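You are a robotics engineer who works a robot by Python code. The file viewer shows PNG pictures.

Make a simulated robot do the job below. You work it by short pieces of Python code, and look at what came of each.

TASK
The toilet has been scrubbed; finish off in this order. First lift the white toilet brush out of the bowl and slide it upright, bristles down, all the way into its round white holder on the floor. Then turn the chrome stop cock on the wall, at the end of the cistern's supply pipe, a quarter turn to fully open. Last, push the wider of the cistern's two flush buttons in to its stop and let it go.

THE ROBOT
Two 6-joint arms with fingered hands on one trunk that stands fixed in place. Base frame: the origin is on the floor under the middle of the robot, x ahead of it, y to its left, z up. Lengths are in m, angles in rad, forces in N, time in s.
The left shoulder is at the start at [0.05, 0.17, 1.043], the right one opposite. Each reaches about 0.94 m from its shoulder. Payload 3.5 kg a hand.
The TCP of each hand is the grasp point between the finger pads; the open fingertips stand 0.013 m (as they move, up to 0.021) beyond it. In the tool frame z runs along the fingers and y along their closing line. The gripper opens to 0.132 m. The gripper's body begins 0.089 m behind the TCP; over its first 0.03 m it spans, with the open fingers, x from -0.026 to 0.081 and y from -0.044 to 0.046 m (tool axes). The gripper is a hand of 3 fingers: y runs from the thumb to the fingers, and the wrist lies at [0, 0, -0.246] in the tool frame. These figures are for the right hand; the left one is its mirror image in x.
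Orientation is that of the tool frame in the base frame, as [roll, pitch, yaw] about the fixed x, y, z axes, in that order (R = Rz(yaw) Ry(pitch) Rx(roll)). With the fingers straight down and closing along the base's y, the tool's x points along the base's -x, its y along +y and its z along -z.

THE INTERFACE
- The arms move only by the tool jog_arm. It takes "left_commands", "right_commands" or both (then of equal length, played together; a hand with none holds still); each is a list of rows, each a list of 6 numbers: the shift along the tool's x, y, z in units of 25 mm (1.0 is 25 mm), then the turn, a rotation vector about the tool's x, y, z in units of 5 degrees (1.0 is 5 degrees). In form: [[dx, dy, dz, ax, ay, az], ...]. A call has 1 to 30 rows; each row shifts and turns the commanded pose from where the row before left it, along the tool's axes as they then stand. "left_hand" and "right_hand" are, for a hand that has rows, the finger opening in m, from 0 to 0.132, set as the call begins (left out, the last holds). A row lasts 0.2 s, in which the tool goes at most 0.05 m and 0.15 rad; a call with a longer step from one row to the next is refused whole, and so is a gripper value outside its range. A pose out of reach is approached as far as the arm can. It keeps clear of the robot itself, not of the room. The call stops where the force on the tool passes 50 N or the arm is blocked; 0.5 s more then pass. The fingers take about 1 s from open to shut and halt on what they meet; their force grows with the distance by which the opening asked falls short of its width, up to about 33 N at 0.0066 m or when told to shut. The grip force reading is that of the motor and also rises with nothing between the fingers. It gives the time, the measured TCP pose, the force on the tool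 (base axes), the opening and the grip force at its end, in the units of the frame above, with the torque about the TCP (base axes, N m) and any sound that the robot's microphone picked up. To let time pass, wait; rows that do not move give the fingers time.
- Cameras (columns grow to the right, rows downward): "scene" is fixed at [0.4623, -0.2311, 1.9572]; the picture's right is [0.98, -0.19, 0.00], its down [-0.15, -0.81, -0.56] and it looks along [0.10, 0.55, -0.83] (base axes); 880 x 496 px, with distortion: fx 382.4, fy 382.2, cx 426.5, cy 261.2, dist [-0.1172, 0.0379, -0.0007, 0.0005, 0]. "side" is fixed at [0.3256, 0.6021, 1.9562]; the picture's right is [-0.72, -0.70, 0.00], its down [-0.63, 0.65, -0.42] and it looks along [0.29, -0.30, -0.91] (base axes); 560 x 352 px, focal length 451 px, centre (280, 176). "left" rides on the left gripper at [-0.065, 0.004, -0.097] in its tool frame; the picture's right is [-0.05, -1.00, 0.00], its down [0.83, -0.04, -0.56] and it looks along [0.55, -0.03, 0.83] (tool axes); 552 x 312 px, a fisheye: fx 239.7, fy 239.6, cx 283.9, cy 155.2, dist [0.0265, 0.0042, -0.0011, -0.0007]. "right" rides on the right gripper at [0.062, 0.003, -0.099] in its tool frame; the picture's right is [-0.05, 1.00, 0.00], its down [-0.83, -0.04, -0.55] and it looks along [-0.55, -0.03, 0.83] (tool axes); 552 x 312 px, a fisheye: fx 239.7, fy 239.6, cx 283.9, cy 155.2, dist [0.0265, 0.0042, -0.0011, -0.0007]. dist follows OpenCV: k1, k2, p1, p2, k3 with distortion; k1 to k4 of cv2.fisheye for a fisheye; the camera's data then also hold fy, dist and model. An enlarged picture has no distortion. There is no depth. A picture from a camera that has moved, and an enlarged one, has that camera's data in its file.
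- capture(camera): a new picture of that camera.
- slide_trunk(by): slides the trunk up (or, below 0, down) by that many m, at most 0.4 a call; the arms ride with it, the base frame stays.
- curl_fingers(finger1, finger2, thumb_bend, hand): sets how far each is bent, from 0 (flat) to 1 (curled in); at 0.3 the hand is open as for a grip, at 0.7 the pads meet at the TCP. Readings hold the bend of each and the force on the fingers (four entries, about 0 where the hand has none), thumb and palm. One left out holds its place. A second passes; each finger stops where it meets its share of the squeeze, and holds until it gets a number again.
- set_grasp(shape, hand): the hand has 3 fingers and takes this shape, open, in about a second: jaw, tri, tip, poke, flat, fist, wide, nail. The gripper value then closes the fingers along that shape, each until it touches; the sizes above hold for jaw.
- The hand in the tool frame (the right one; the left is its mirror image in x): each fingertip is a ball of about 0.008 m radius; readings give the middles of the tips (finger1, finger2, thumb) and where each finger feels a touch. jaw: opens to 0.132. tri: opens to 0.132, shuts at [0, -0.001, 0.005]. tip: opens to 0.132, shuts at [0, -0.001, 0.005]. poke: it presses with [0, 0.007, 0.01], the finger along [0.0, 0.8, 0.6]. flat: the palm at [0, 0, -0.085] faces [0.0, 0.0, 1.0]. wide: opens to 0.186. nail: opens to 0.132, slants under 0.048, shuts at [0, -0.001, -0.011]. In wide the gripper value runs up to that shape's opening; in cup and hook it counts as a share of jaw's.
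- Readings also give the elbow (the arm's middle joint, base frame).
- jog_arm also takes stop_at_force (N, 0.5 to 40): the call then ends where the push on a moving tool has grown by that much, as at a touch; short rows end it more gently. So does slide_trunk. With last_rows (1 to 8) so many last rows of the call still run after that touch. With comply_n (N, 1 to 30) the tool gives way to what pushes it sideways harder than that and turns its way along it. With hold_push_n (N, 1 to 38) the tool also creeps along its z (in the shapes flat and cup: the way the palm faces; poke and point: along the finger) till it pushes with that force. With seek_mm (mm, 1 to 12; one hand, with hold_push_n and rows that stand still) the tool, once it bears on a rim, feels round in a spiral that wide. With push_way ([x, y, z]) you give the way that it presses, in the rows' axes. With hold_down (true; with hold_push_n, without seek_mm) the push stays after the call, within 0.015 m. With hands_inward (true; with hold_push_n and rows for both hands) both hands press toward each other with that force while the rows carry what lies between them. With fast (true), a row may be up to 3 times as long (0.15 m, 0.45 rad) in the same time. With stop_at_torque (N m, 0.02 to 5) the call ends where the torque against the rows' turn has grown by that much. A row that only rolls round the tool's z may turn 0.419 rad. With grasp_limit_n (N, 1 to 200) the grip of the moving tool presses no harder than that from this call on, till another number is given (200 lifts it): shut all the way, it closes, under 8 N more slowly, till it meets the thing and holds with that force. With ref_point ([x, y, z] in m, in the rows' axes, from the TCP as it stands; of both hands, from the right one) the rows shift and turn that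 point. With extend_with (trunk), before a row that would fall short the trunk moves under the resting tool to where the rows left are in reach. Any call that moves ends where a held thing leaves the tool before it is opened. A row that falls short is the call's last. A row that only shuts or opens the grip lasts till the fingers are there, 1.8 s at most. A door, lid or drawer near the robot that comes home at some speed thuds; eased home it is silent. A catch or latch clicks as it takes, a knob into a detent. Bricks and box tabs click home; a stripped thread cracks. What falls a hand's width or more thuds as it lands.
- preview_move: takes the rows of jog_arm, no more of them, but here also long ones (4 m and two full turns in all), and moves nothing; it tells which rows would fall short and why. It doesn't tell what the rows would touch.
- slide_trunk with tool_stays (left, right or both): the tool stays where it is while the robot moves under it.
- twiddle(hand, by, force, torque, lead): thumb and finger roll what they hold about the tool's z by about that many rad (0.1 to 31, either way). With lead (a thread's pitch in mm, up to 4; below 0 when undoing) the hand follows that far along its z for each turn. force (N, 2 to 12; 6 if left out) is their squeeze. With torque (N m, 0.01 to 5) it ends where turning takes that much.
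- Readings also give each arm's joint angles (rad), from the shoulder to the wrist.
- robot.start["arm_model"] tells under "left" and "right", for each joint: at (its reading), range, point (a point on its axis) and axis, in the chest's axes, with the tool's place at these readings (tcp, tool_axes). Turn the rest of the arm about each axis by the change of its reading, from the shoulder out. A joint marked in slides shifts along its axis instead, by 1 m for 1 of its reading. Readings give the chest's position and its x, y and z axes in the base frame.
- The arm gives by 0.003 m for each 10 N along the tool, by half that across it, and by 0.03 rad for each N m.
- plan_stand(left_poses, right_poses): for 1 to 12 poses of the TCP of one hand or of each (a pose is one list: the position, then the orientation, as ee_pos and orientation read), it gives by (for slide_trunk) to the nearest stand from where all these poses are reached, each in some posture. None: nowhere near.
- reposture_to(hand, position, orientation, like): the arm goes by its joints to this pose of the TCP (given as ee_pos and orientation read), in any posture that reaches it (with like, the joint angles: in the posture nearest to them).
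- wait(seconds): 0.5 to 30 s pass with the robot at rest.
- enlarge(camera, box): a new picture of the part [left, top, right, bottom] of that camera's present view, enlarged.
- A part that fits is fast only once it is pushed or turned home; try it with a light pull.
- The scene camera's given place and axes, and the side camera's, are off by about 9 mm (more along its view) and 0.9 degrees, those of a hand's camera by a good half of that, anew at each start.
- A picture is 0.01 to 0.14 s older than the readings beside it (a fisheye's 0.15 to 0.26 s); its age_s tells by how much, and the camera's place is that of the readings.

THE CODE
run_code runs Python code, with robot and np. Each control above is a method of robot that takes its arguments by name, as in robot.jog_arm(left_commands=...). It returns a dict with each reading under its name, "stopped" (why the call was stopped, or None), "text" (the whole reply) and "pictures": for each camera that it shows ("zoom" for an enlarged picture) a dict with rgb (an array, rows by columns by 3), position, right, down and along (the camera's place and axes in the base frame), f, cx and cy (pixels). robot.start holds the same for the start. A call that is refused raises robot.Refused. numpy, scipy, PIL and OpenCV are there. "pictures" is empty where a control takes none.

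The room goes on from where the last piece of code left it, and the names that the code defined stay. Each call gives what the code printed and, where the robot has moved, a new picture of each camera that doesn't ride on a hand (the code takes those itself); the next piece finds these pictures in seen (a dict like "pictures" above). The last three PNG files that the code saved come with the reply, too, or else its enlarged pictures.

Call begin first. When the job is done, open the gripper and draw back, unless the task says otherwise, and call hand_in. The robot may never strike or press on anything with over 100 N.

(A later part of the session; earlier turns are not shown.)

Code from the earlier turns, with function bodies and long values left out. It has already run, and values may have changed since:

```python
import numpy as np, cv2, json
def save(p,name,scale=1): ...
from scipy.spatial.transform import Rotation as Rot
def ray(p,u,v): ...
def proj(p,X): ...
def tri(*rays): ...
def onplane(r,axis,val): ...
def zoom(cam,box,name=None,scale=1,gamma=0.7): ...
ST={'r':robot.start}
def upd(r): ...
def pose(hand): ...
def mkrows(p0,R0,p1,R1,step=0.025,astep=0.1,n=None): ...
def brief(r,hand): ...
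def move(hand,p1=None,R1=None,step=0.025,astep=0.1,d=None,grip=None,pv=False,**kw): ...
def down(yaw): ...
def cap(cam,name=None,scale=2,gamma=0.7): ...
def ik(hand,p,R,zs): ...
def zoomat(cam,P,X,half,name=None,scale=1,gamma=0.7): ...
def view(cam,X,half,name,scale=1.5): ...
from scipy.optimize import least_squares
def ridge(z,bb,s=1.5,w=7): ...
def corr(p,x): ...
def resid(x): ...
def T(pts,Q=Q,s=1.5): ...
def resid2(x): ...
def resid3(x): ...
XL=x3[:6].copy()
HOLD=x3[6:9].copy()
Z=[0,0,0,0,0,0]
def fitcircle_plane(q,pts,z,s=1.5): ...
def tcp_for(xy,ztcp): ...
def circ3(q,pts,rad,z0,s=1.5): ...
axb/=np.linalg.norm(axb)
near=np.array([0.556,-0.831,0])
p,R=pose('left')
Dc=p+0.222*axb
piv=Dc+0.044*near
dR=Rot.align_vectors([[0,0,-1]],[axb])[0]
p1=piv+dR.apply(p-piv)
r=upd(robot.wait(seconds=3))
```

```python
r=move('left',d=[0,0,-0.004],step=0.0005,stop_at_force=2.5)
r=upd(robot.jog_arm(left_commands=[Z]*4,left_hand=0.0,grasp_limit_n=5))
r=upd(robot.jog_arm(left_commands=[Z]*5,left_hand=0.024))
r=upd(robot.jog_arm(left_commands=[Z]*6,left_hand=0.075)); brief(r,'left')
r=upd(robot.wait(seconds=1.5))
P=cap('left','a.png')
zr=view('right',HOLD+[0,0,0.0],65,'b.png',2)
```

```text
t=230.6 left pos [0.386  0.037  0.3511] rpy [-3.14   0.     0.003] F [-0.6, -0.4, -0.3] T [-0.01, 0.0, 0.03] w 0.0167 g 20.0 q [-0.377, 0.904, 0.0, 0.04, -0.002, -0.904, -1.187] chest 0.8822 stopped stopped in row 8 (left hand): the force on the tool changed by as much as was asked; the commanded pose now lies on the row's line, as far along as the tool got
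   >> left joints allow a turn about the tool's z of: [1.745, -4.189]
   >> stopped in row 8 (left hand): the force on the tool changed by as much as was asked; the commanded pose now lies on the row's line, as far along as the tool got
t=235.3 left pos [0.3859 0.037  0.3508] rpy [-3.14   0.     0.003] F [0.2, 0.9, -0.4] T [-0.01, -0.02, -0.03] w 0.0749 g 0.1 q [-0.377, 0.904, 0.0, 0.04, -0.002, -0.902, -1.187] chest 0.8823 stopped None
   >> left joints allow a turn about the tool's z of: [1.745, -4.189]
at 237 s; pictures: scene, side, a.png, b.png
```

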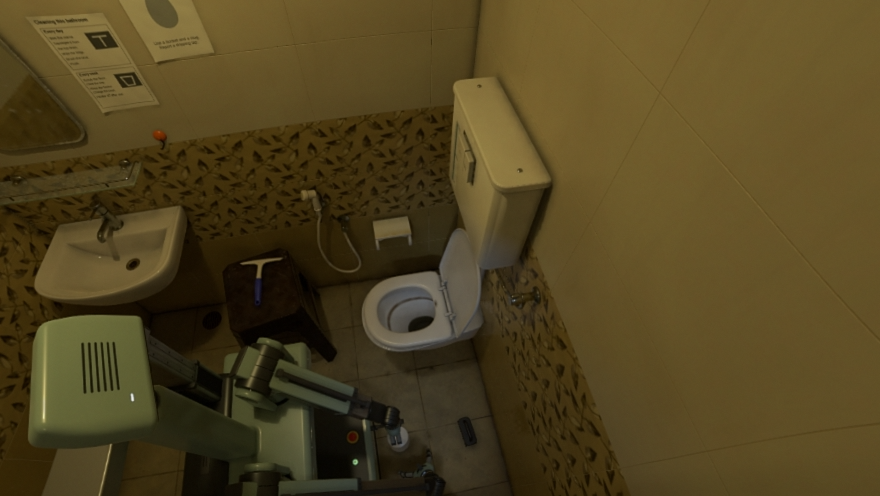

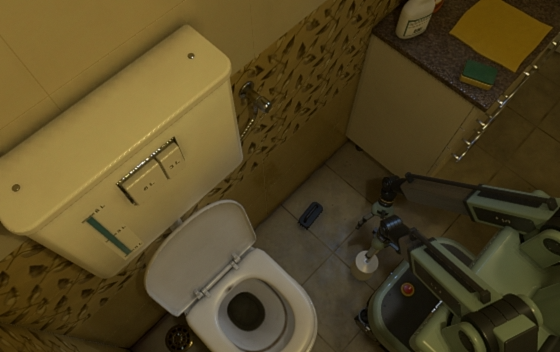

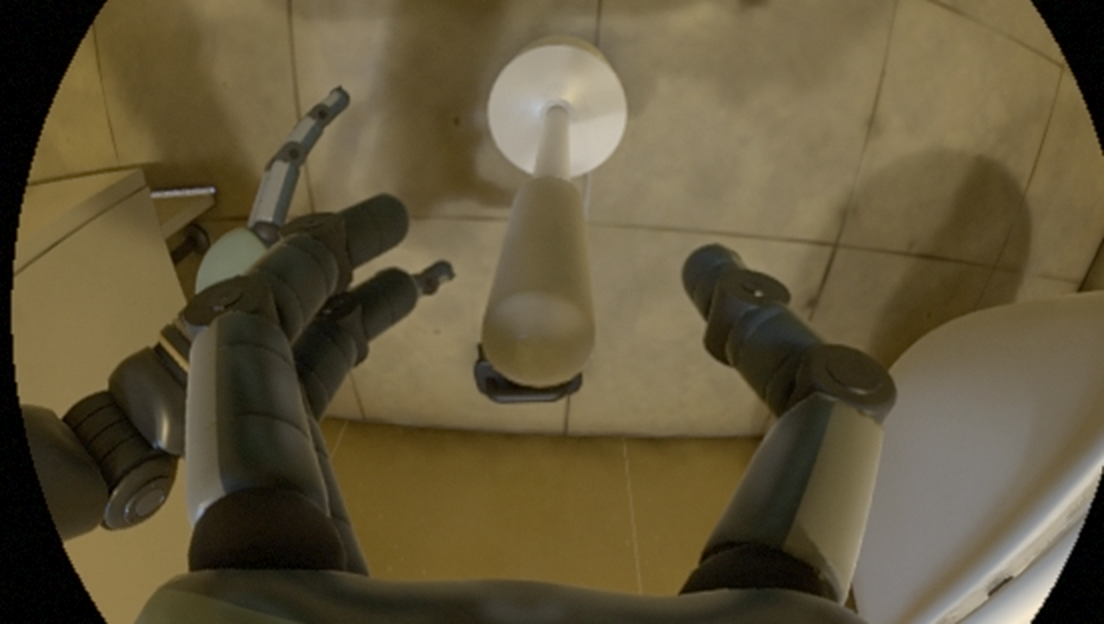

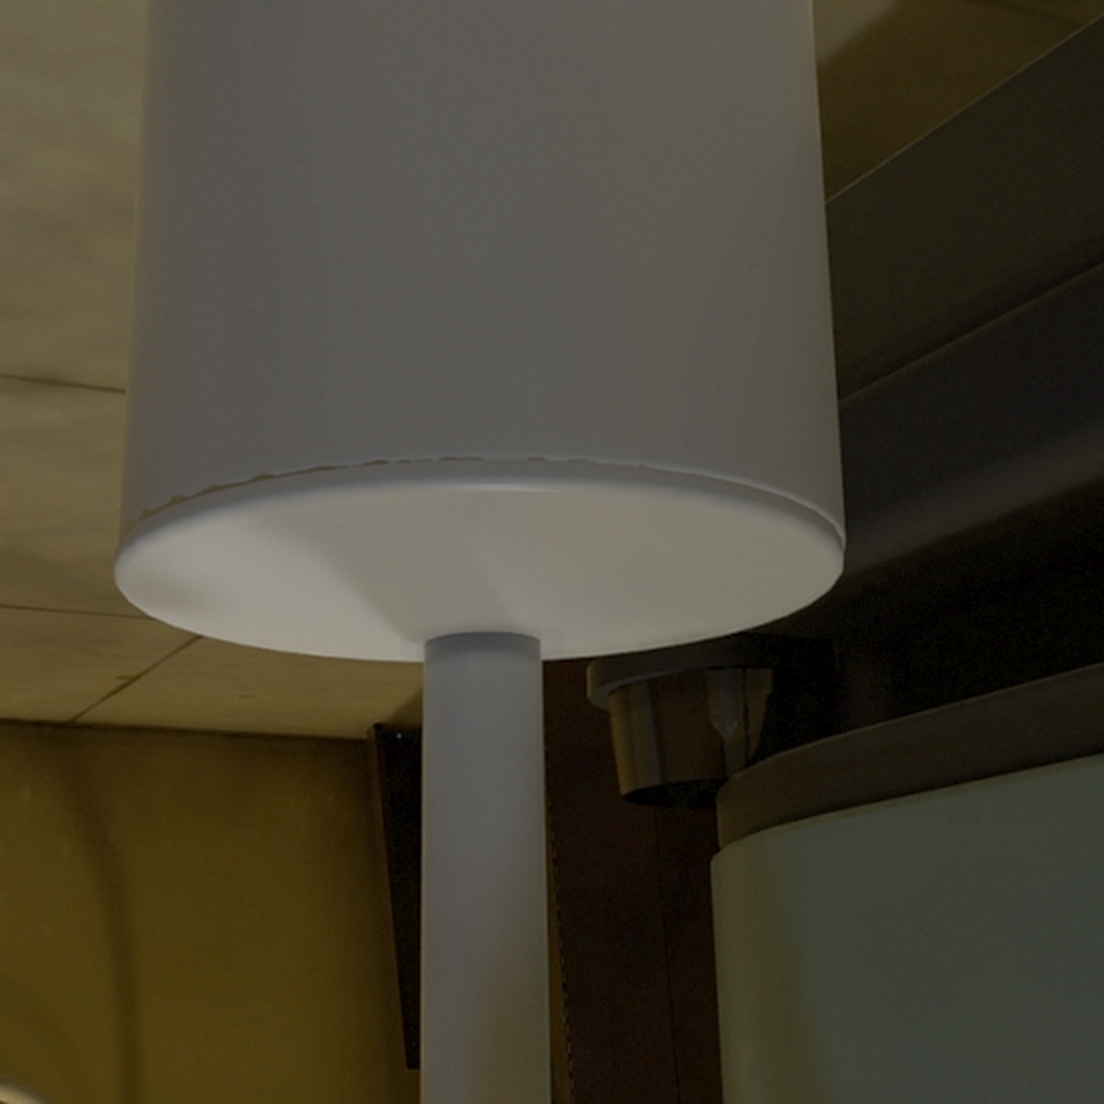

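```python
r=upd(robot.slide_trunk(by=0.08,stop_at_force=3)); brief(r,'left')
r=upd(robot.slide_trunk(by=0.11)); brief(r,'left'); brief(r,'right')
zd=view('left',[0.385,0.035,0.25],60,'a.png',1.5)
P=cap('right','b.png')
move('right',[0.52,-0.20,0.50],down(300),step=0.025,astep=0.1)
move('right',[0.55,-0.20,0.85],down(20),step=0.035,astep=0.12)
move('right',[0.55,-0.19,0.92],down(110),step=0.035,astep=0.14)
move('right',[0.55,-0.19,0.92],down(180),step=0.035,astep=0.14)
move('left',[0.47,0.12,0.68],down(0),step=0.03)
move('left',[0.53,0.18,0.95],down(90),step=0.03,astep=0.14)
```

```text
t=242.3 left pos [0.3872 0.037  0.4298] rpy [-3.14   0.     0.003] F [-0.4, -0.7, -0.3] T [0.0, -0.01, 0.0] w 0.0749 g 0.0 q [-0.375, 0.904, 0.0, 0.04, -0.002, -0.904, -1.189] chest 0.961 stopped None
t=244.1 left pos [0.3862 0.0366 0.5395] rpy [-3.14   0.     0.003] F [0.1, 0.2, -1.0] T [-0.01, 0.0, -0.01] w 0.0749 g 0.1 q [-0.377, 0.906, 0.0, 0.04, -0.002, -0.906, -1.187] chest 1.07 stopped None
t=244.1 right pos [ 0.4417 -0.0869  0.3362] rpy [-3.137  0.555 -1.049] F [-0.1, 0.2, -0.5] T [0.0, 0.02, -0.02] w 0.1318 g 0.0 q [0.063, 0.717, 0.0, 0.276, 0.517, -1.103, 2.229] chest 1.07 stopped None
t=247.0 right pos [ 0.5196 -0.1982  0.5022] rpy [-3.14   0.004 -1.051] F [-0.3, -0.4, 0.0] T [0.01, -0.01, 0.0] w 0.1318 g 0.1 q [0.063, 0.972, 0.0, 0.15, 0.003, -0.974, 2.555] chest 1.0697 stopped None
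   >> right joints allow a turn about the tool's z of: [0.349, -5.585]
t=249.9 right pos [ 0.5507 -0.1985  0.8504] rpy [ 3.138 -0.002  0.354] F [-0.1, -1.3, 0.3] T [0.01, 0.0, -0.03] w 0.1318 g 0.1 q [0.056, 1.623, 0.0, 0.082, -0.002, -1.62, 1.161] chest 1.0697 stopped None
   >> right joints allow a turn about the tool's z of: [1.745, -4.014]
t=252.8 right pos [ 0.5501 -0.1905  0.9197] rpy [-3.141 -0.001  1.922] F [-1.2, 0.0, -0.4] T [-0.03, 0.02, 0.0] w 0.1318 g 0.1 q [0.04, 1.761, 0.0, 0.091, 0.0, -1.763, -0.391] chest 1.0697 stopped None
   >> right joints allow a turn about the tool's z of: [3.316, -2.618]
t=255.1 right pos [ 0.5492 -0.1892  0.9195] rpy [ 3.142 -0.002  3.138] F [-0.6, 0.1, -0.2] T [0.0, -0.02, 0.0] w 0.1318 g 0.0 q [0.038, 1.761, 0.0, 0.089, 0.0, -1.763, -1.607] chest 1.0697 stopped None
   >> right joints allow a turn about the tool's z of: [4.538, -1.396]
t=257.0 left pos [0.4705 0.1187 0.6795] rpy [ 3.138  0.    -0.005] F [0.2, 0.5, 0.0] T [0.02, 0.0, 0.01] w 0.075 g 0.1 q [-0.117, 1.244, 0.0, 0.028, 0.003, -1.244, -1.459] chest 1.0697 stopped None
   >> left joints allow a turn about the tool's z of: [1.571, -4.363]
t=259.9 left pos [0.53   0.1822 0.9506] rpy [3.137 0.002 1.576] F [0.4, 0.7, 0.2] T [-0.01, -0.03, 0.01] w 0.075 g 0.1 q [0.024, 1.831, 0.0, 0.075, 0.002, -1.827, -0.019] chest 1.0697 stopped None
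   >> left joints allow a turn about the tool's z of: [2.967, -2.967]
at 260 s; pictures: scene, side, a.png, b.png
```

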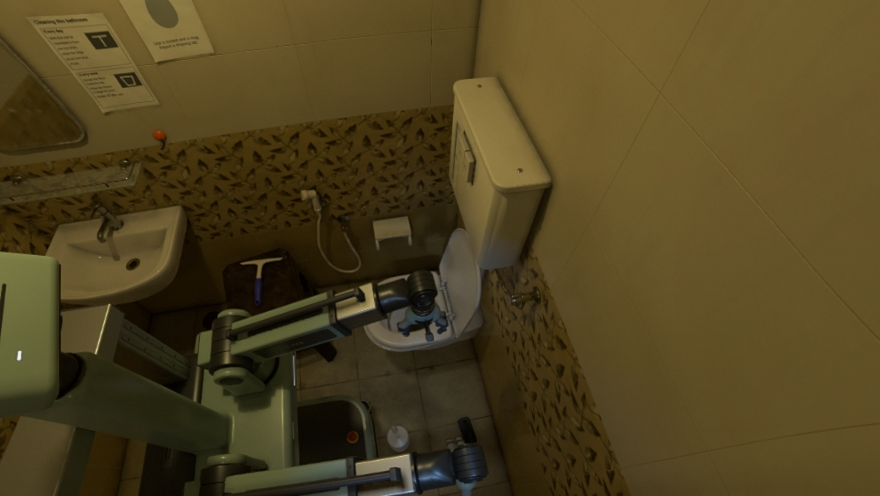

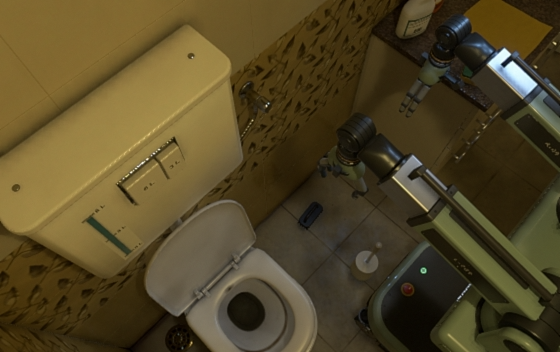

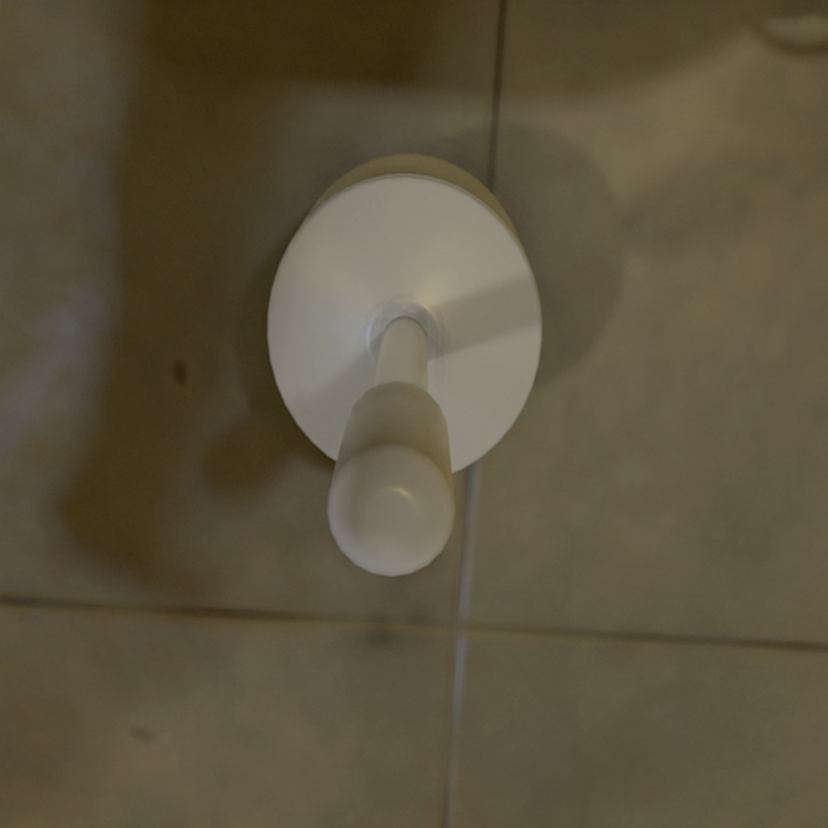

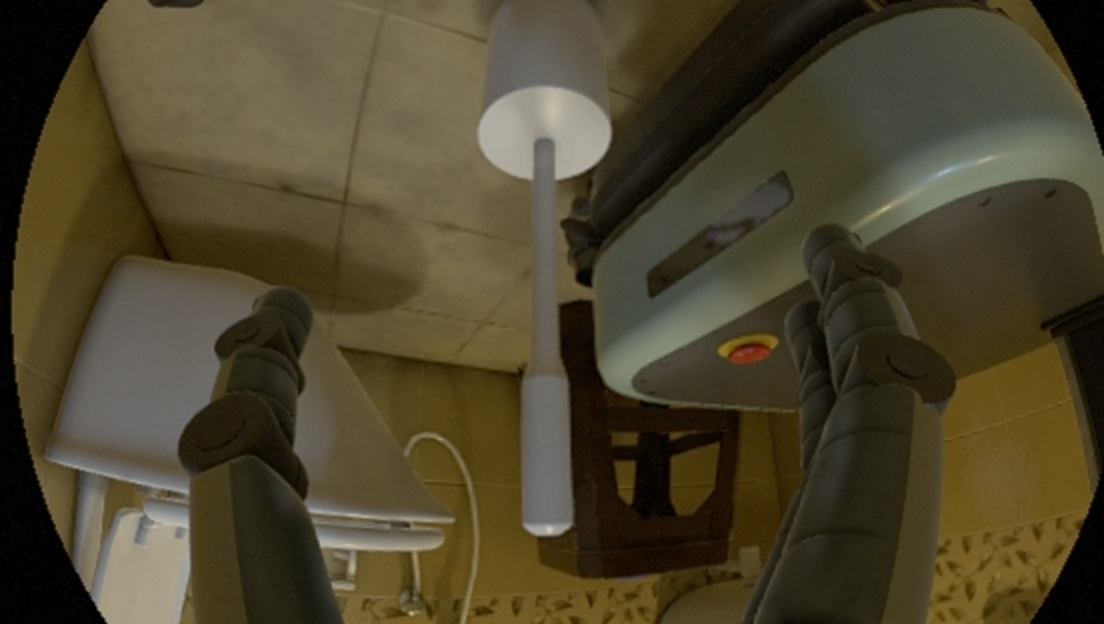

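```python
r=upd(robot.slide_trunk(by=-0.225)); brief(r,'left'); brief(r,'right')
zs=r['chest position'][2]
def fwd(roll):  # tool z = +x ; roll=0: tool x=+y (camera on the -y side); roll>0 = counter-clockwise seen from the robot
    return Rot.from_matrix(np.array([[0,0,1],[1,0,0],[0,1,0.]]))*Rot.from_euler('z',-roll,degrees=True)
print(fwd(0).as_matrix(), ik('left',[0.68,0.198,1.055],fwd(0),zs))
move('left',[0.68,0.198,1.055],fwd(0),step=0.02,astep=0.08,pv=True)
```

```text
t=263.7 left pos [0.5301 0.1812 0.7255] rpy [3.137 0.001 1.571] F [0.0, 0.7, -0.5] T [0.03, 0.04, -0.01] w 0.075 g 0.0 q [0.024, 1.826, 0.0, 0.075, 0.002, -1.82, -0.021] chest 0.8479 stopped None
t=263.7 right pos [ 0.5493 -0.1894  0.6952] rpy [ 3.142 -0.002  3.136] F [0.6, 0.2, 0.0] T [-0.02, 0.03, 0.0] w 0.1318 g 0.1 q [0.038, 1.756, 0.0, 0.089, 0.0, -1.758, -1.604] chest 0.8479 stopped None
[[0. 0. 1.]
 [1. 0. 0.]
 [0. 1. 0.]] {'L': np.float64(0.437), 'el': np.float64(28.3), 'pan': np.float64(4.2), 'pitch': np.float64(28.6), 'ok': True}
every row is in reach
left fingertips at the last pose, as now bent (base frame): [[0.686, 0.185, 1.1], [0.686, 0.209, 1.1], [0.684, 0.198, 1.008]]
at 264 s; pictures: scene, side
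```

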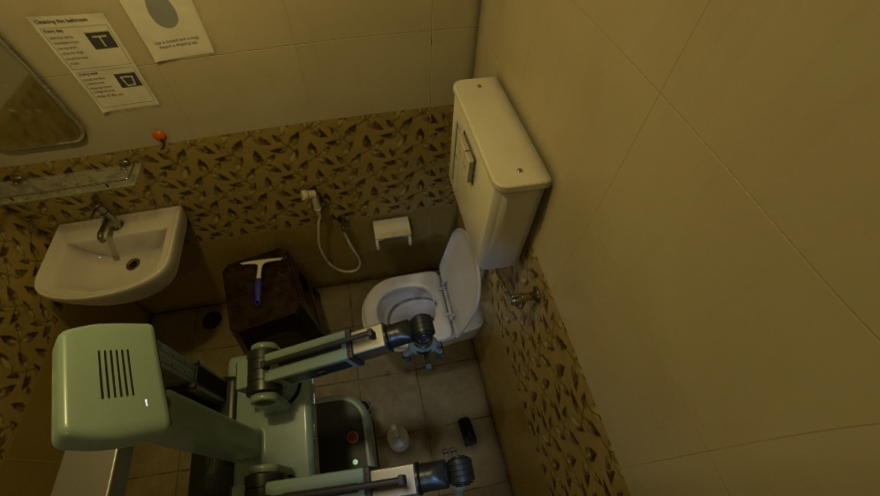

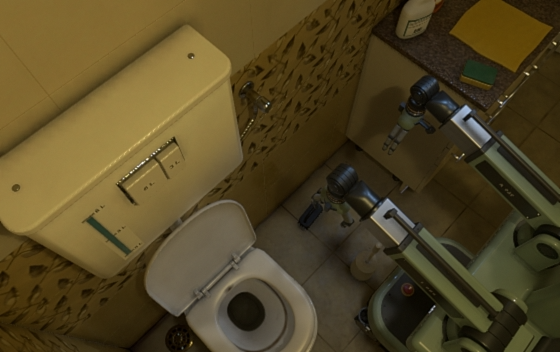

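```python
move('left',[0.68,0.198,1.055],fwd(0),step=0.02,astep=0.08)
C0=np.array([0.775,0.198,1.055])
VC=[view('left',C0,50,'a.png')]
P=cap('left','d.png')
move('left',[0.69,0.198,1.055],fwd(90),step=0.02,astep=0.12)
VC.append(view('left',C0,50,'b.png'))
move('left',[0.69,0.198,1.055],fwd(-90),step=0.02,astep=0.12) if False else None
```

```text
t=268.2 left pos [0.6793 0.1969 1.0556] rpy [ 1.575 -0.001  1.576] F [-0.4, 0.6, -0.1] T [-0.01, 0.0, -0.01] w 0.075 g 0.1 q [0.068, 2.068, 0.0, 0.017, 0.131, -0.504, -0.117] chest 0.8479 stopped None
   >> left joints allow a turn about the tool's z of: [2.793, -3.142]
t=271.7 left pos [0.6913 0.1992 1.0541] rpy [0.861 1.566 0.86 ] F [-0.5, -0.4, 0.0] T [-0.01, -0.01, -0.01] w 0.075 g 0.1 q [0.072, 2.051, 0.0, 0.026, 0.154, -0.48, 1.429] chest 0.8479 stopped None
   >> left joints allow a turn about the tool's z of: [4.363, -1.571]
at 272 s; pictures: scene, side, a.png, d.png, b.png
```

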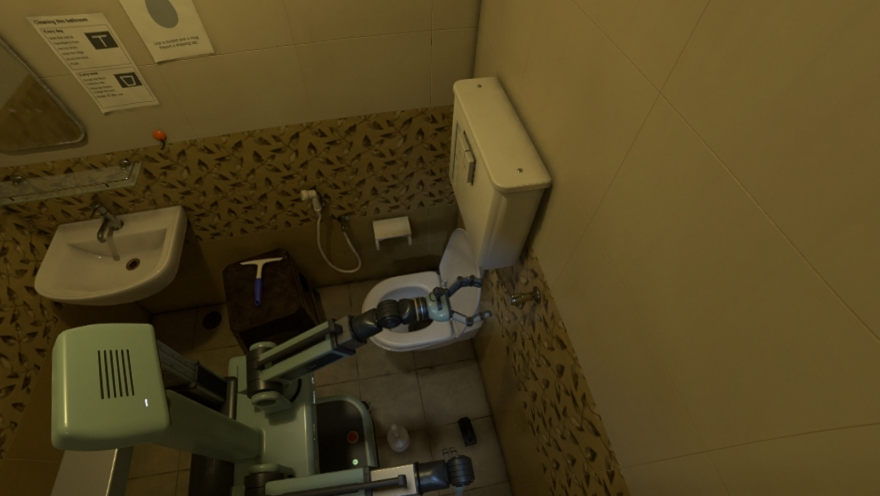

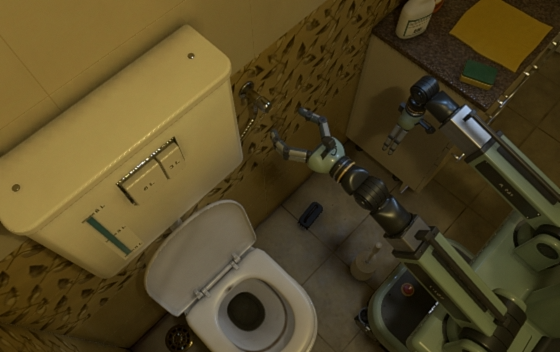

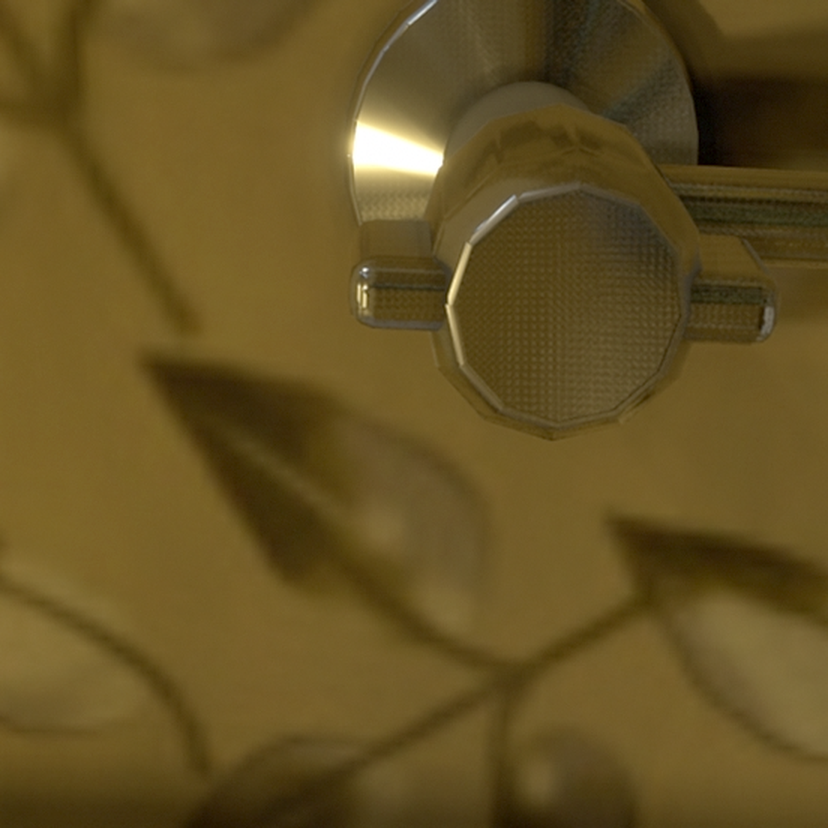

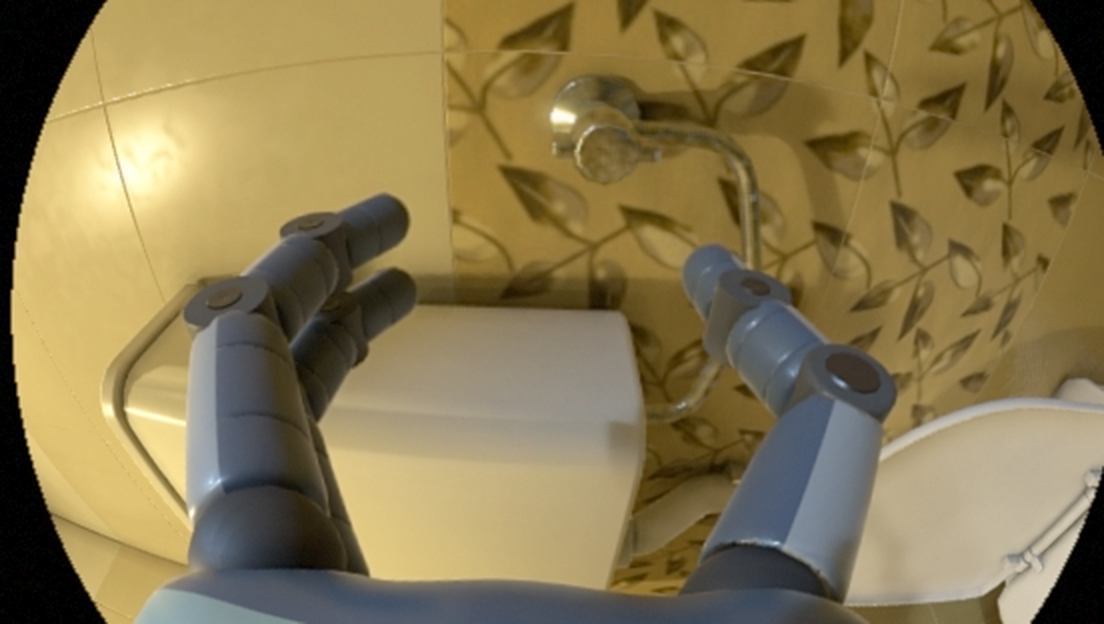

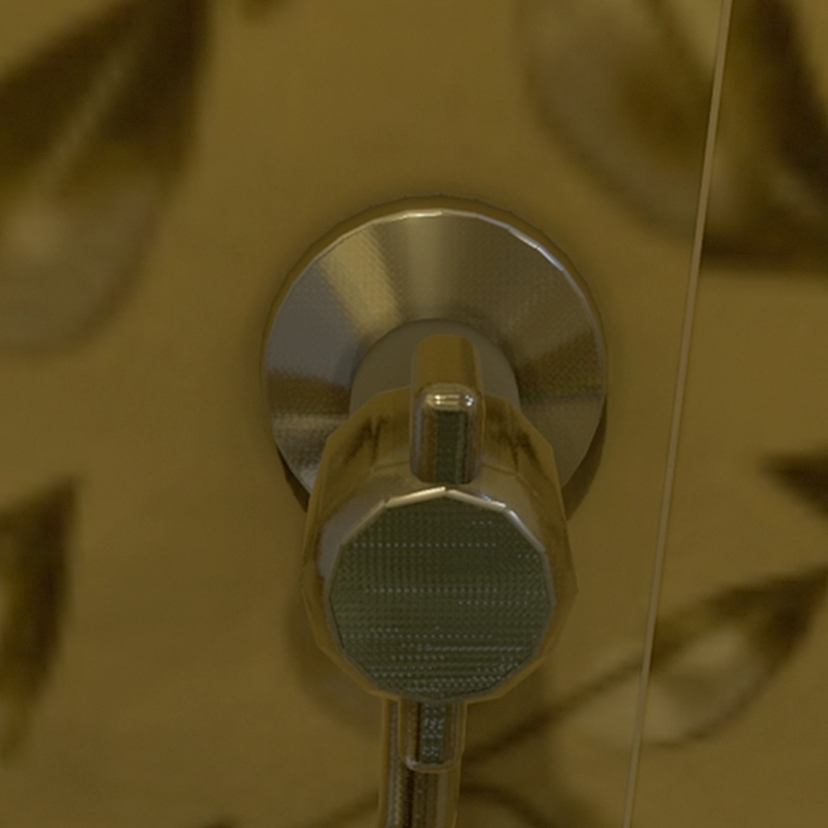

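```python
move('left',[0.70,0.19,1.04],fwd(-45),step=0.02,astep=0.13)
VC.append(view('left',[0.775,0.198,1.045],55,'a.png'))
QC=[corr(z,XL) for z in VC]
fc=T([(565,307),(442,595)],QC);print('face',fc)
print('top wing',T([(356,293),(449,397)],QC),'bot wing',T([(772,312),(433,768)],QC))
print('rose',T([(523,160),(434,378)],QC))
for q,w in zip(QC,(268,275)): print(w/1.5/q['f']*np.dot(fc[0]+[0.004,0,0]-q['position'],q['along']))
print(proj(QC[2],fc[0])*1.5)
```

```text
t=276.0 left pos [0.7018 0.1894 1.0404] rpy [ 1.575 -0.783  1.567] F [-0.1, 0.0, 1.3] T [0.01, 0.04, 0.02] w 0.075 g 0.1 q [0.049, 2.016, 0.0, 0.028, 0.117, -0.45, -0.89] chest 0.8479 stopped None
   >> left joints allow a turn about the tool's z of: [2.094, -3.84]
face (array([0.7645, 0.1872, 1.0331]), array([0.0001, 0.0001]))
top wing (array([0.7657, 0.1874, 1.0546]), array([0.0004, 0.0004])) bot wing (array([0.7653, 0.187 , 1.0113]), array([0.0003, 0.0003]))
rose (array([0.837 , 0.1873, 1.0332]), array([0.0004, 0.0004]))
0.028313793467372565
0.030071395807240865
[[362.7473 243.1711]]
at 276 s; pictures: scene, side, a.png
```

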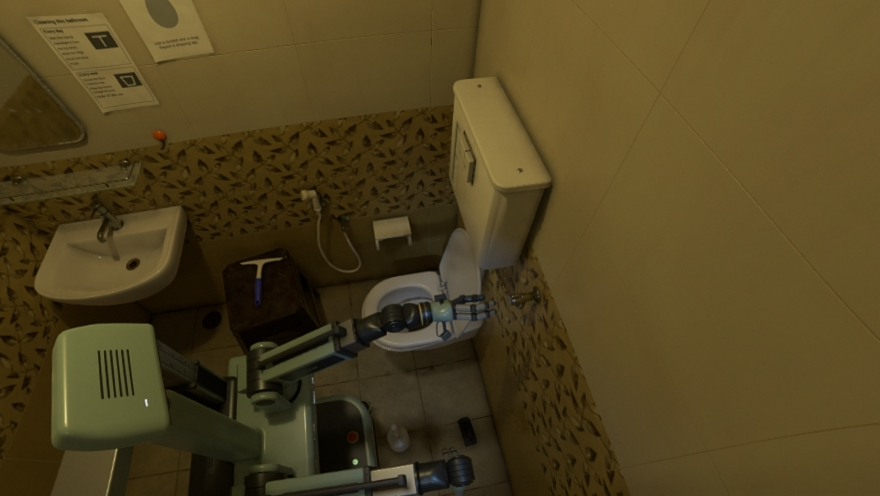

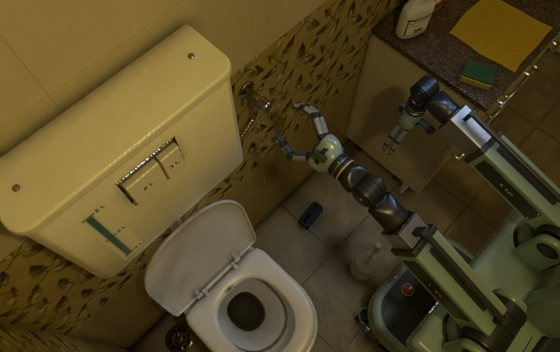

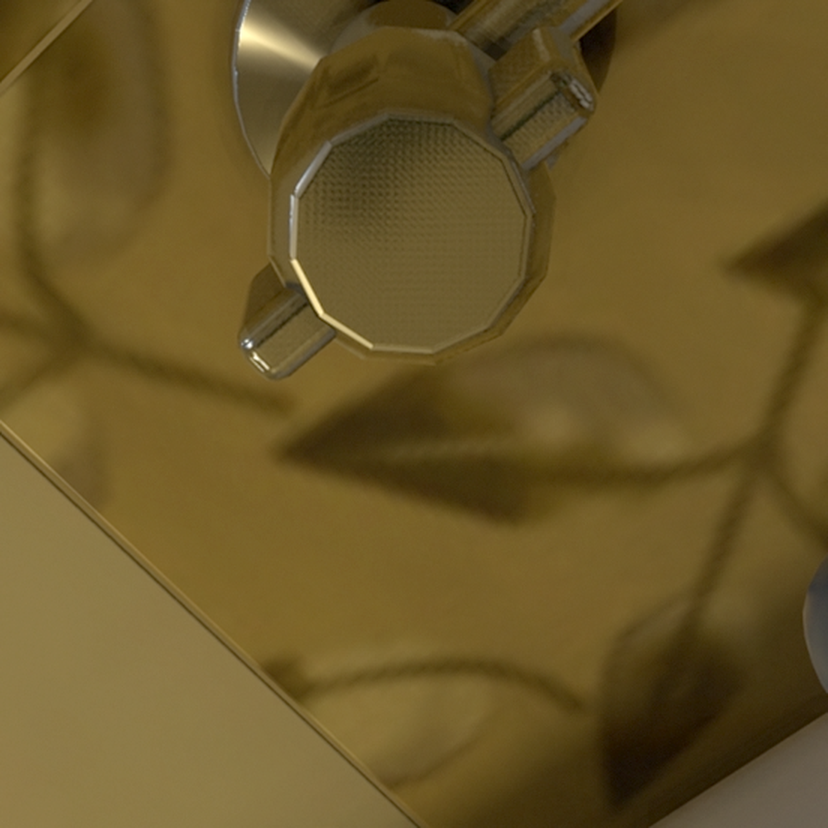

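```python
obsC={'face':[(565,307),(442,595),(410,238)],'wt':[(356,293),(449,397),(256,362)],'wb':[(772,312),(433,768),(583,92)]}
for n,o in obsC.items(): print(n,T(o,QC),T(o,VC))
def residC(x):
    out=[]
    for i,(n,o) in enumerate(obsC.items()):
        for z,p in zip(VC,o):
            if p is None: continue
            q=corr(z,x); out+=list((proj(q,x[6+3*i:9+3*i])[0]-np.array(p)/1.5)/q['f']/0.004)
    out+=list((x[:3]-XL[:3])/0.003)+list((x[3:6]-XL[3:])/0.004)
    return np.array(out)
sc_=least_squares(residC,np.r_[XL,0.7645,0.187,1.033,0.765,0.187,1.054,0.765,0.187,1.011],x_scale=0.001)
print(sc_.x[:6],sc_.x[6:].reshape(-1,3),np.round(sc_.fun,1))
for z in VC: print(z['position'],z['tcp'][0],z['tcp'][1].inv().apply(np.array(z['position'])-z['tcp'][0]))
```

```text
face (array([0.7683, 0.1888, 1.0313]), array([0.0016, 0.0016, 0.0026])) (array([0.7926, 0.1889, 1.0345]), array([0.0045, 0.0066, 0.0033]))
wt (array([0.7703, 0.1887, 1.0532]), array([0.0018, 0.0012, 0.0021])) (array([0.7939, 0.1887, 1.0581]), array([0.0047, 0.0073, 0.004 ]))
wb (array([0.7687, 0.1889, 1.0091]), array([0.0019, 0.0018, 0.0032])) (array([0.7938, 0.1891, 1.0103]), array([0.0048, 0.0063, 0.0025]))
[ 0.0051  0.0079 -0.0053 -0.0004  0.0015  0.0069] [[0.7745 0.1888 1.0316]
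 [0.776  0.1885 1.0541]
 [0.7753 0.1893 1.0086]] [ 2.3  1.4 -0.5 -1.2 -2.  -0.3  2.8  1.1  0.3 -1.6 -1.4  0.3  2.3  2.2
 -1.  -1.1 -2.6 -1.  -0.6 -0.6 -0.2  0.   0.3  0.9]
[0.5832 0.131  1.0596] [0.6793 0.1969 1.0556] [-0.0654  0.0037 -0.0965]
[0.5934 0.2006 1.1207] [0.6913 0.1992 1.0541] [-0.0669  0.0015 -0.0977]
[0.6034 0.1417 0.9972] [0.7018 0.1894 1.0404] [-0.0645  0.0029 -0.0982]
at 276 s; pictures: none, as the robot has not moved
```

```python
K=np.array([0.770,0.1888,1.0316])
move('left',[0.725,K[1],K[2]],fwd(-90),step=0.01,astep=0.12,grip=0.06)
VC.append(view('left',K,70,'a.png'))
print(proj(corr(VC[-1],XL),[K,K+[0.005,0,0],K-[0.005,0,0]])*1.5)
P=cap('left','b.png')
zc=zoom('scene',[470,265,560,335],'c.png')
```

```text
t=277.9 left pos [0.7233 0.1891 1.0316] rpy [ 1.842 -1.569  1.297] F [-0.7, -0.8, -0.1] T [0.0, 0.01, 0.02] w 0.0605 g 0.2 q [0.044, 1.976, 0.0, 0.045, 0.117, -0.408, -1.676] chest 0.8479 stopped None
   >> left joints allow a turn about the tool's z of: [1.222, -4.712]
[[359.6642 368.0658]
 [360.9221 353.3462]
 [358.3394 383.5683]]
at 278 s; pictures: scene, side, a.png, b.png, c.png
```

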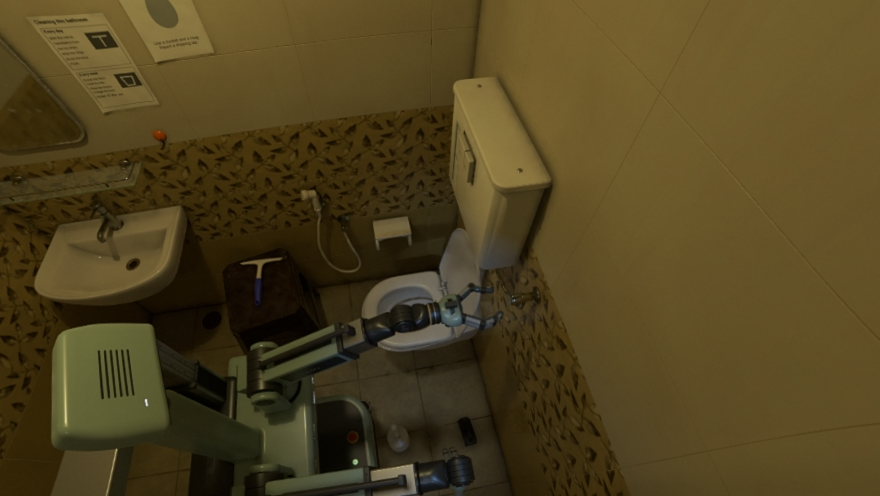

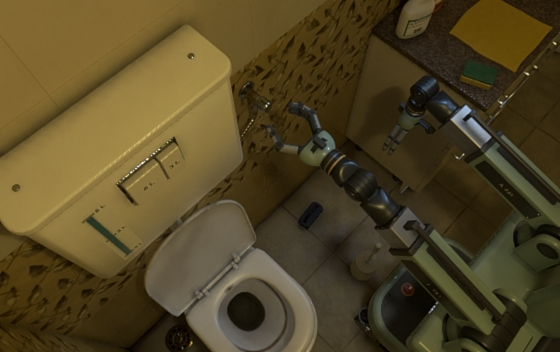

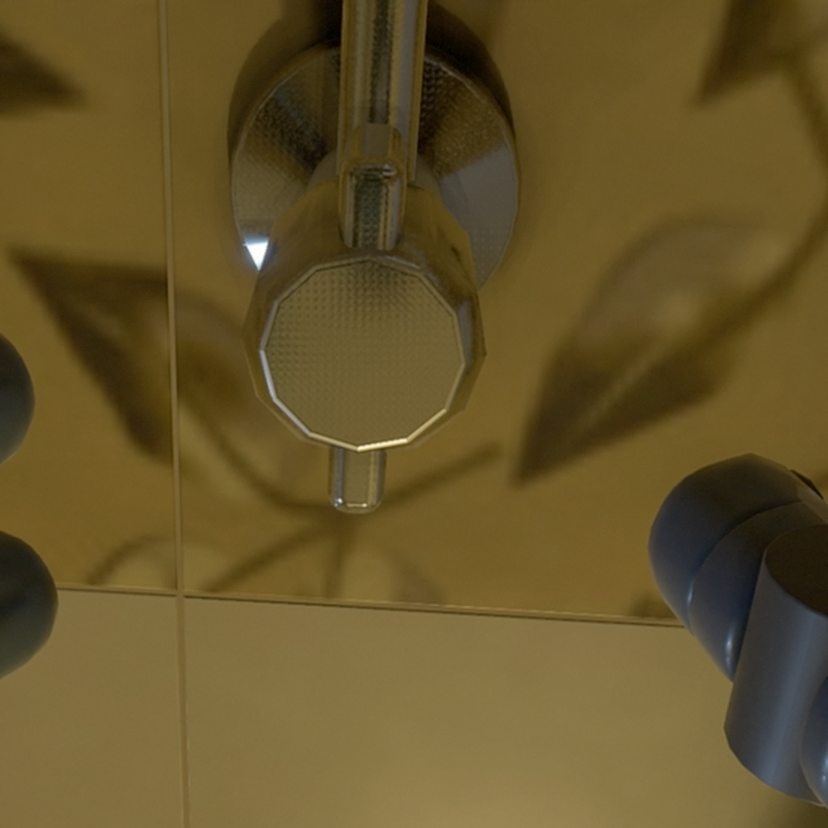

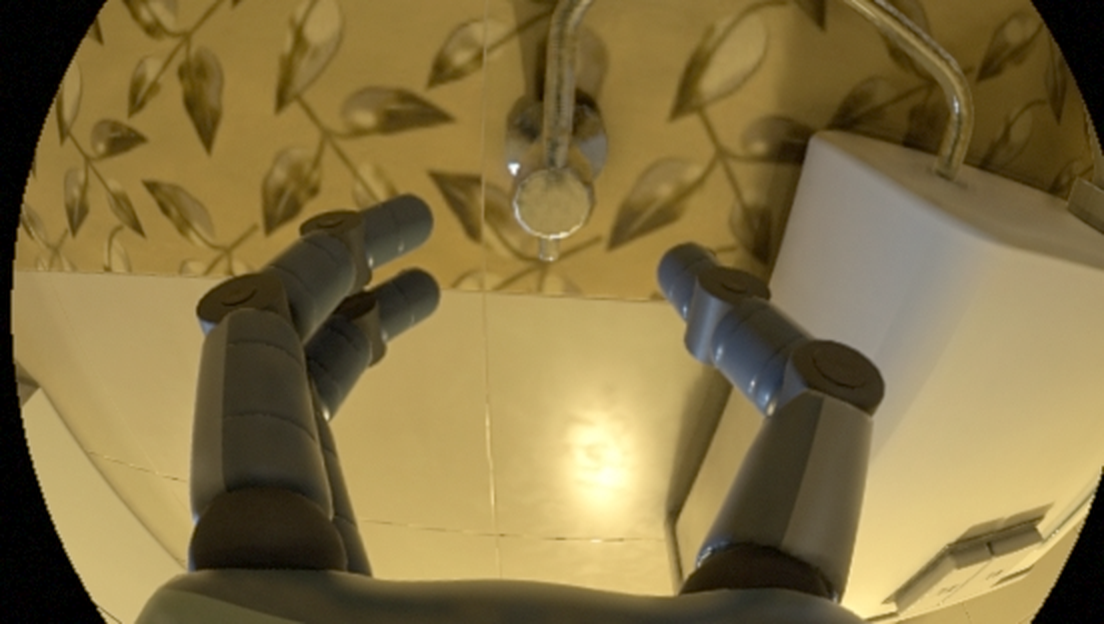

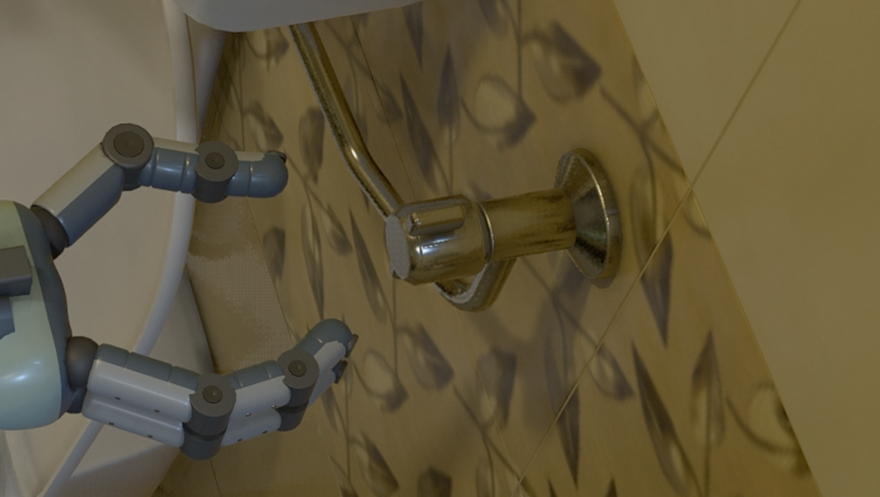

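```python
p,R=pose('left'); tips=np.array([p+R.apply(t) for t in ST['r']['left_fingertips']]); print(tips)
e1=onplane(ray(zc,266,176),2,tips[2][2])-tips[2]; e2=onplane(ray(zc,330,341),2,tips[1][2])-tips[1]; print(e1,e2)
e=(e1+e2)/2
print('face',onplane(ray(zc,397,245),2,K[2])-e,'back',onplane(ray(zc,476,232),2,K[2])-e)
obsC['face'].append((364,357)); obsC['wt'].append((355,508)); obsC['wb'].append((372,170))
sc_=least_squares(residC,sc_.x,x_scale=0.001)
print(sc_.x[:6],sc_.x[6:].reshape(-1,3),np.round(sc_.fun,1))
```

```text
[[0.7289 0.1504 1.0199]
 [0.7288 0.1512 1.0431]
 [0.7273 0.2286 1.0314]]
[0.0098 0.0232 0.    ] [0.0086 0.0209 0.    ]
face [0.7696 0.1901 1.0316] back [0.802  0.1899 1.0316]
[ 0.0058  0.0055 -0.007   0.0007  0.0006  0.0061] [[0.7836 0.1883 1.0305]
 [0.7851 0.1879 1.0541]
 [0.7844 0.1887 1.0064]] [ 2.   1.6 -0.6 -1.  -2.1 -1.3  0.4  0.5  2.4  1.3  0.3 -1.3 -1.6 -0.6
  0.6  0.4  2.1  2.4 -1.  -0.9 -2.8 -2.1  0.6  0.5 -0.3 -1.4 -0.8  0.3
  0.1  0.7]
at 278 s; pictures: none, as the robot has not moved
```

```python
K=np.array([0.770,0.189,1.0312])
r=move('left',[0.779,K[1],K[2]],fwd(-90),step=0.005,stop_at_force=3)
P=cap('left','a.png')
zc=zoom('scene',[470,265,560,335],'b.png')
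zs_=zoom('side',[225,70,305,140],'c.png',1.5)
```

```text
t=280.9 left pos [0.7791 0.1894 1.0319] rpy [-1.249 -1.566 -1.897] F [0.3, 0.1, 0.2] T [-0.01, 0.01, -0.02] w 0.0605 g 0.0 q [0.04, 1.934, 0.0, 0.096, 0.117, -0.363, -1.682] chest 0.8479 stopped None
   >> left joints allow a turn about the tool's z of: [1.396, -4.712]
at 281 s; pictures: scene, side, a.png, b.png, c.png
```

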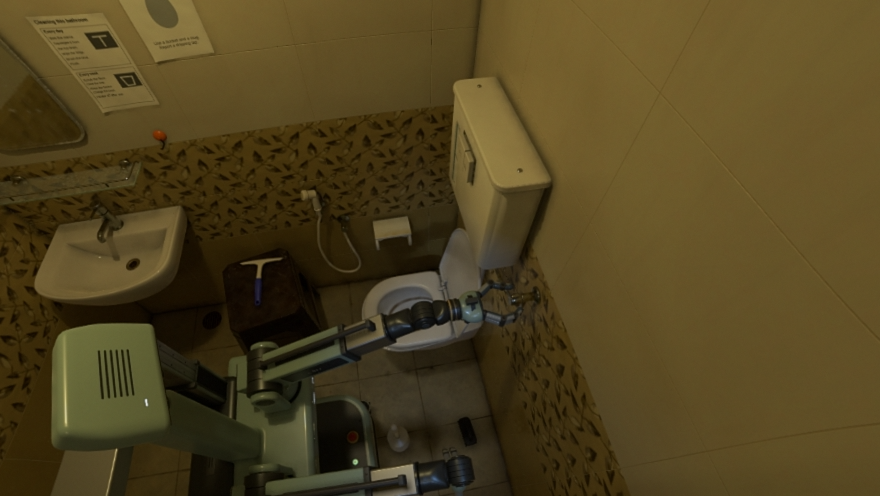

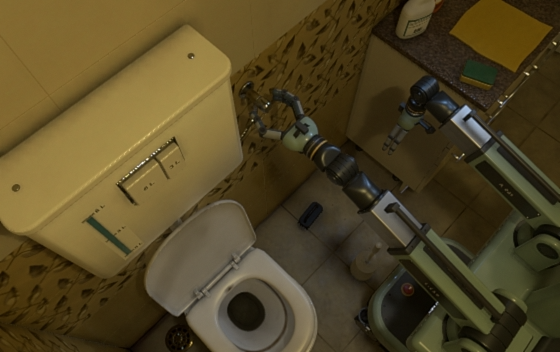

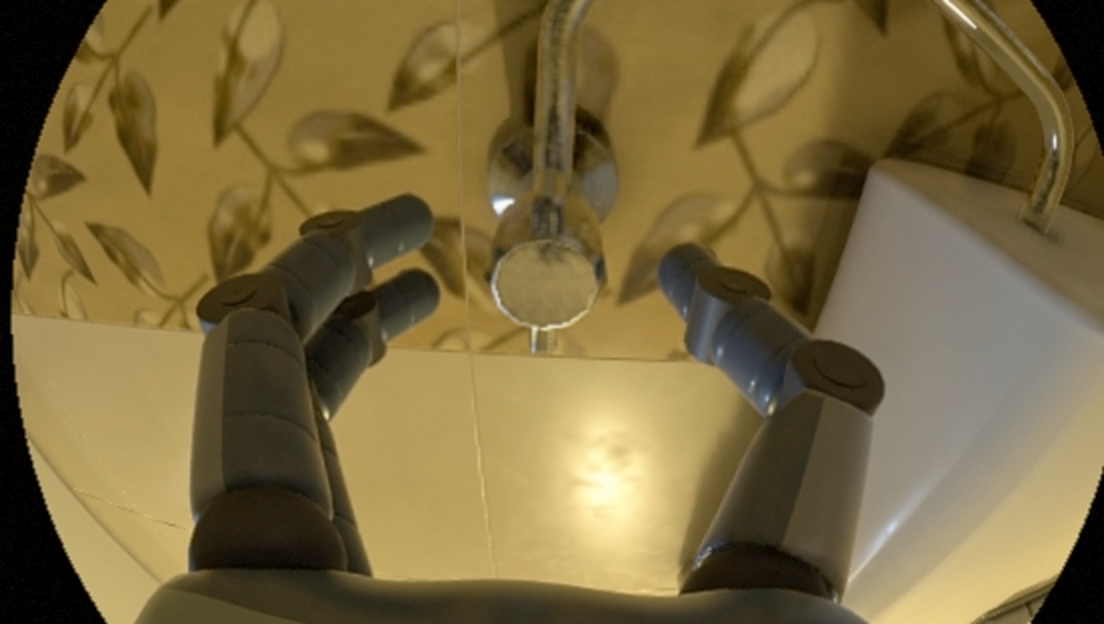

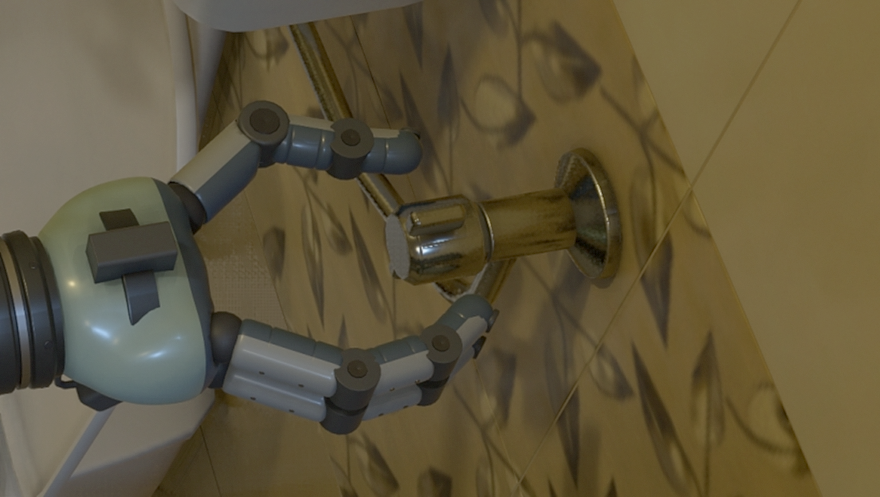

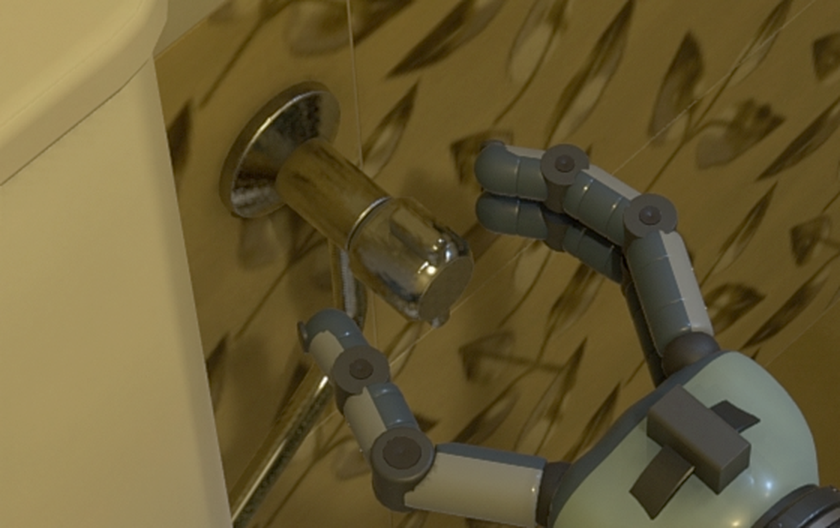

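```python
r=upd(robot.jog_arm(left_commands=[Z]*4,left_hand=0.036)); brief(r,'left')
r=upd(robot.jog_arm(left_commands=[Z]*8,left_hand=0.0,grasp_limit_n=10)); brief(r,'left')
print(r['left_fingertips'],r.get('left_touch'),r['left_finger forces'],r.get('left_mean force'))
P=cap('left','a.png')
zc=zoom('scene',[470,265,560,335],'b.png')
```

```text
t=282.6 left pos [0.7791 0.1895 1.0319] rpy [-1.315 -1.566 -1.831] F [-0.3, 0.8, 0.6] T [0.0, 0.0, -0.01] w 0.0366 g 0.1 q [0.04, 1.934, 0.0, 0.096, 0.117, -0.363, -1.684] chest 0.8479 stopped None
   >> left joints allow a turn about the tool's z of: [1.396, -4.712]
t=284.8 left pos [0.7791 0.1893 1.0319] rpy [-1.343 -1.565 -1.802] F [-0.4, 0.9, 0.1] T [-0.01, 0.02, 0.02] w 0.0246 g 7.3 q [0.04, 1.934, 0.0, 0.096, 0.117, -0.363, -1.684] chest 0.8479 stopped None
   >> left joints allow a turn about the tool's z of: [1.396, -4.712]
[[-0.0115, 0.0197, 0.0058], [0.0118, 0.0176, 0.0048], [-0.0001, -0.0236, 0.0038]] [[-0.0094, 0.0146, 0.0053], [0.0074, 0.0127, 0.0056], [-0.0011, -0.0158, 0.0037]] [3.5, 2.9, 0.0, 0.1, 5.6, 0.0] [0.06, -0.34, 0.33]
at 285 s; pictures: scene, side, a.png, b.png
```

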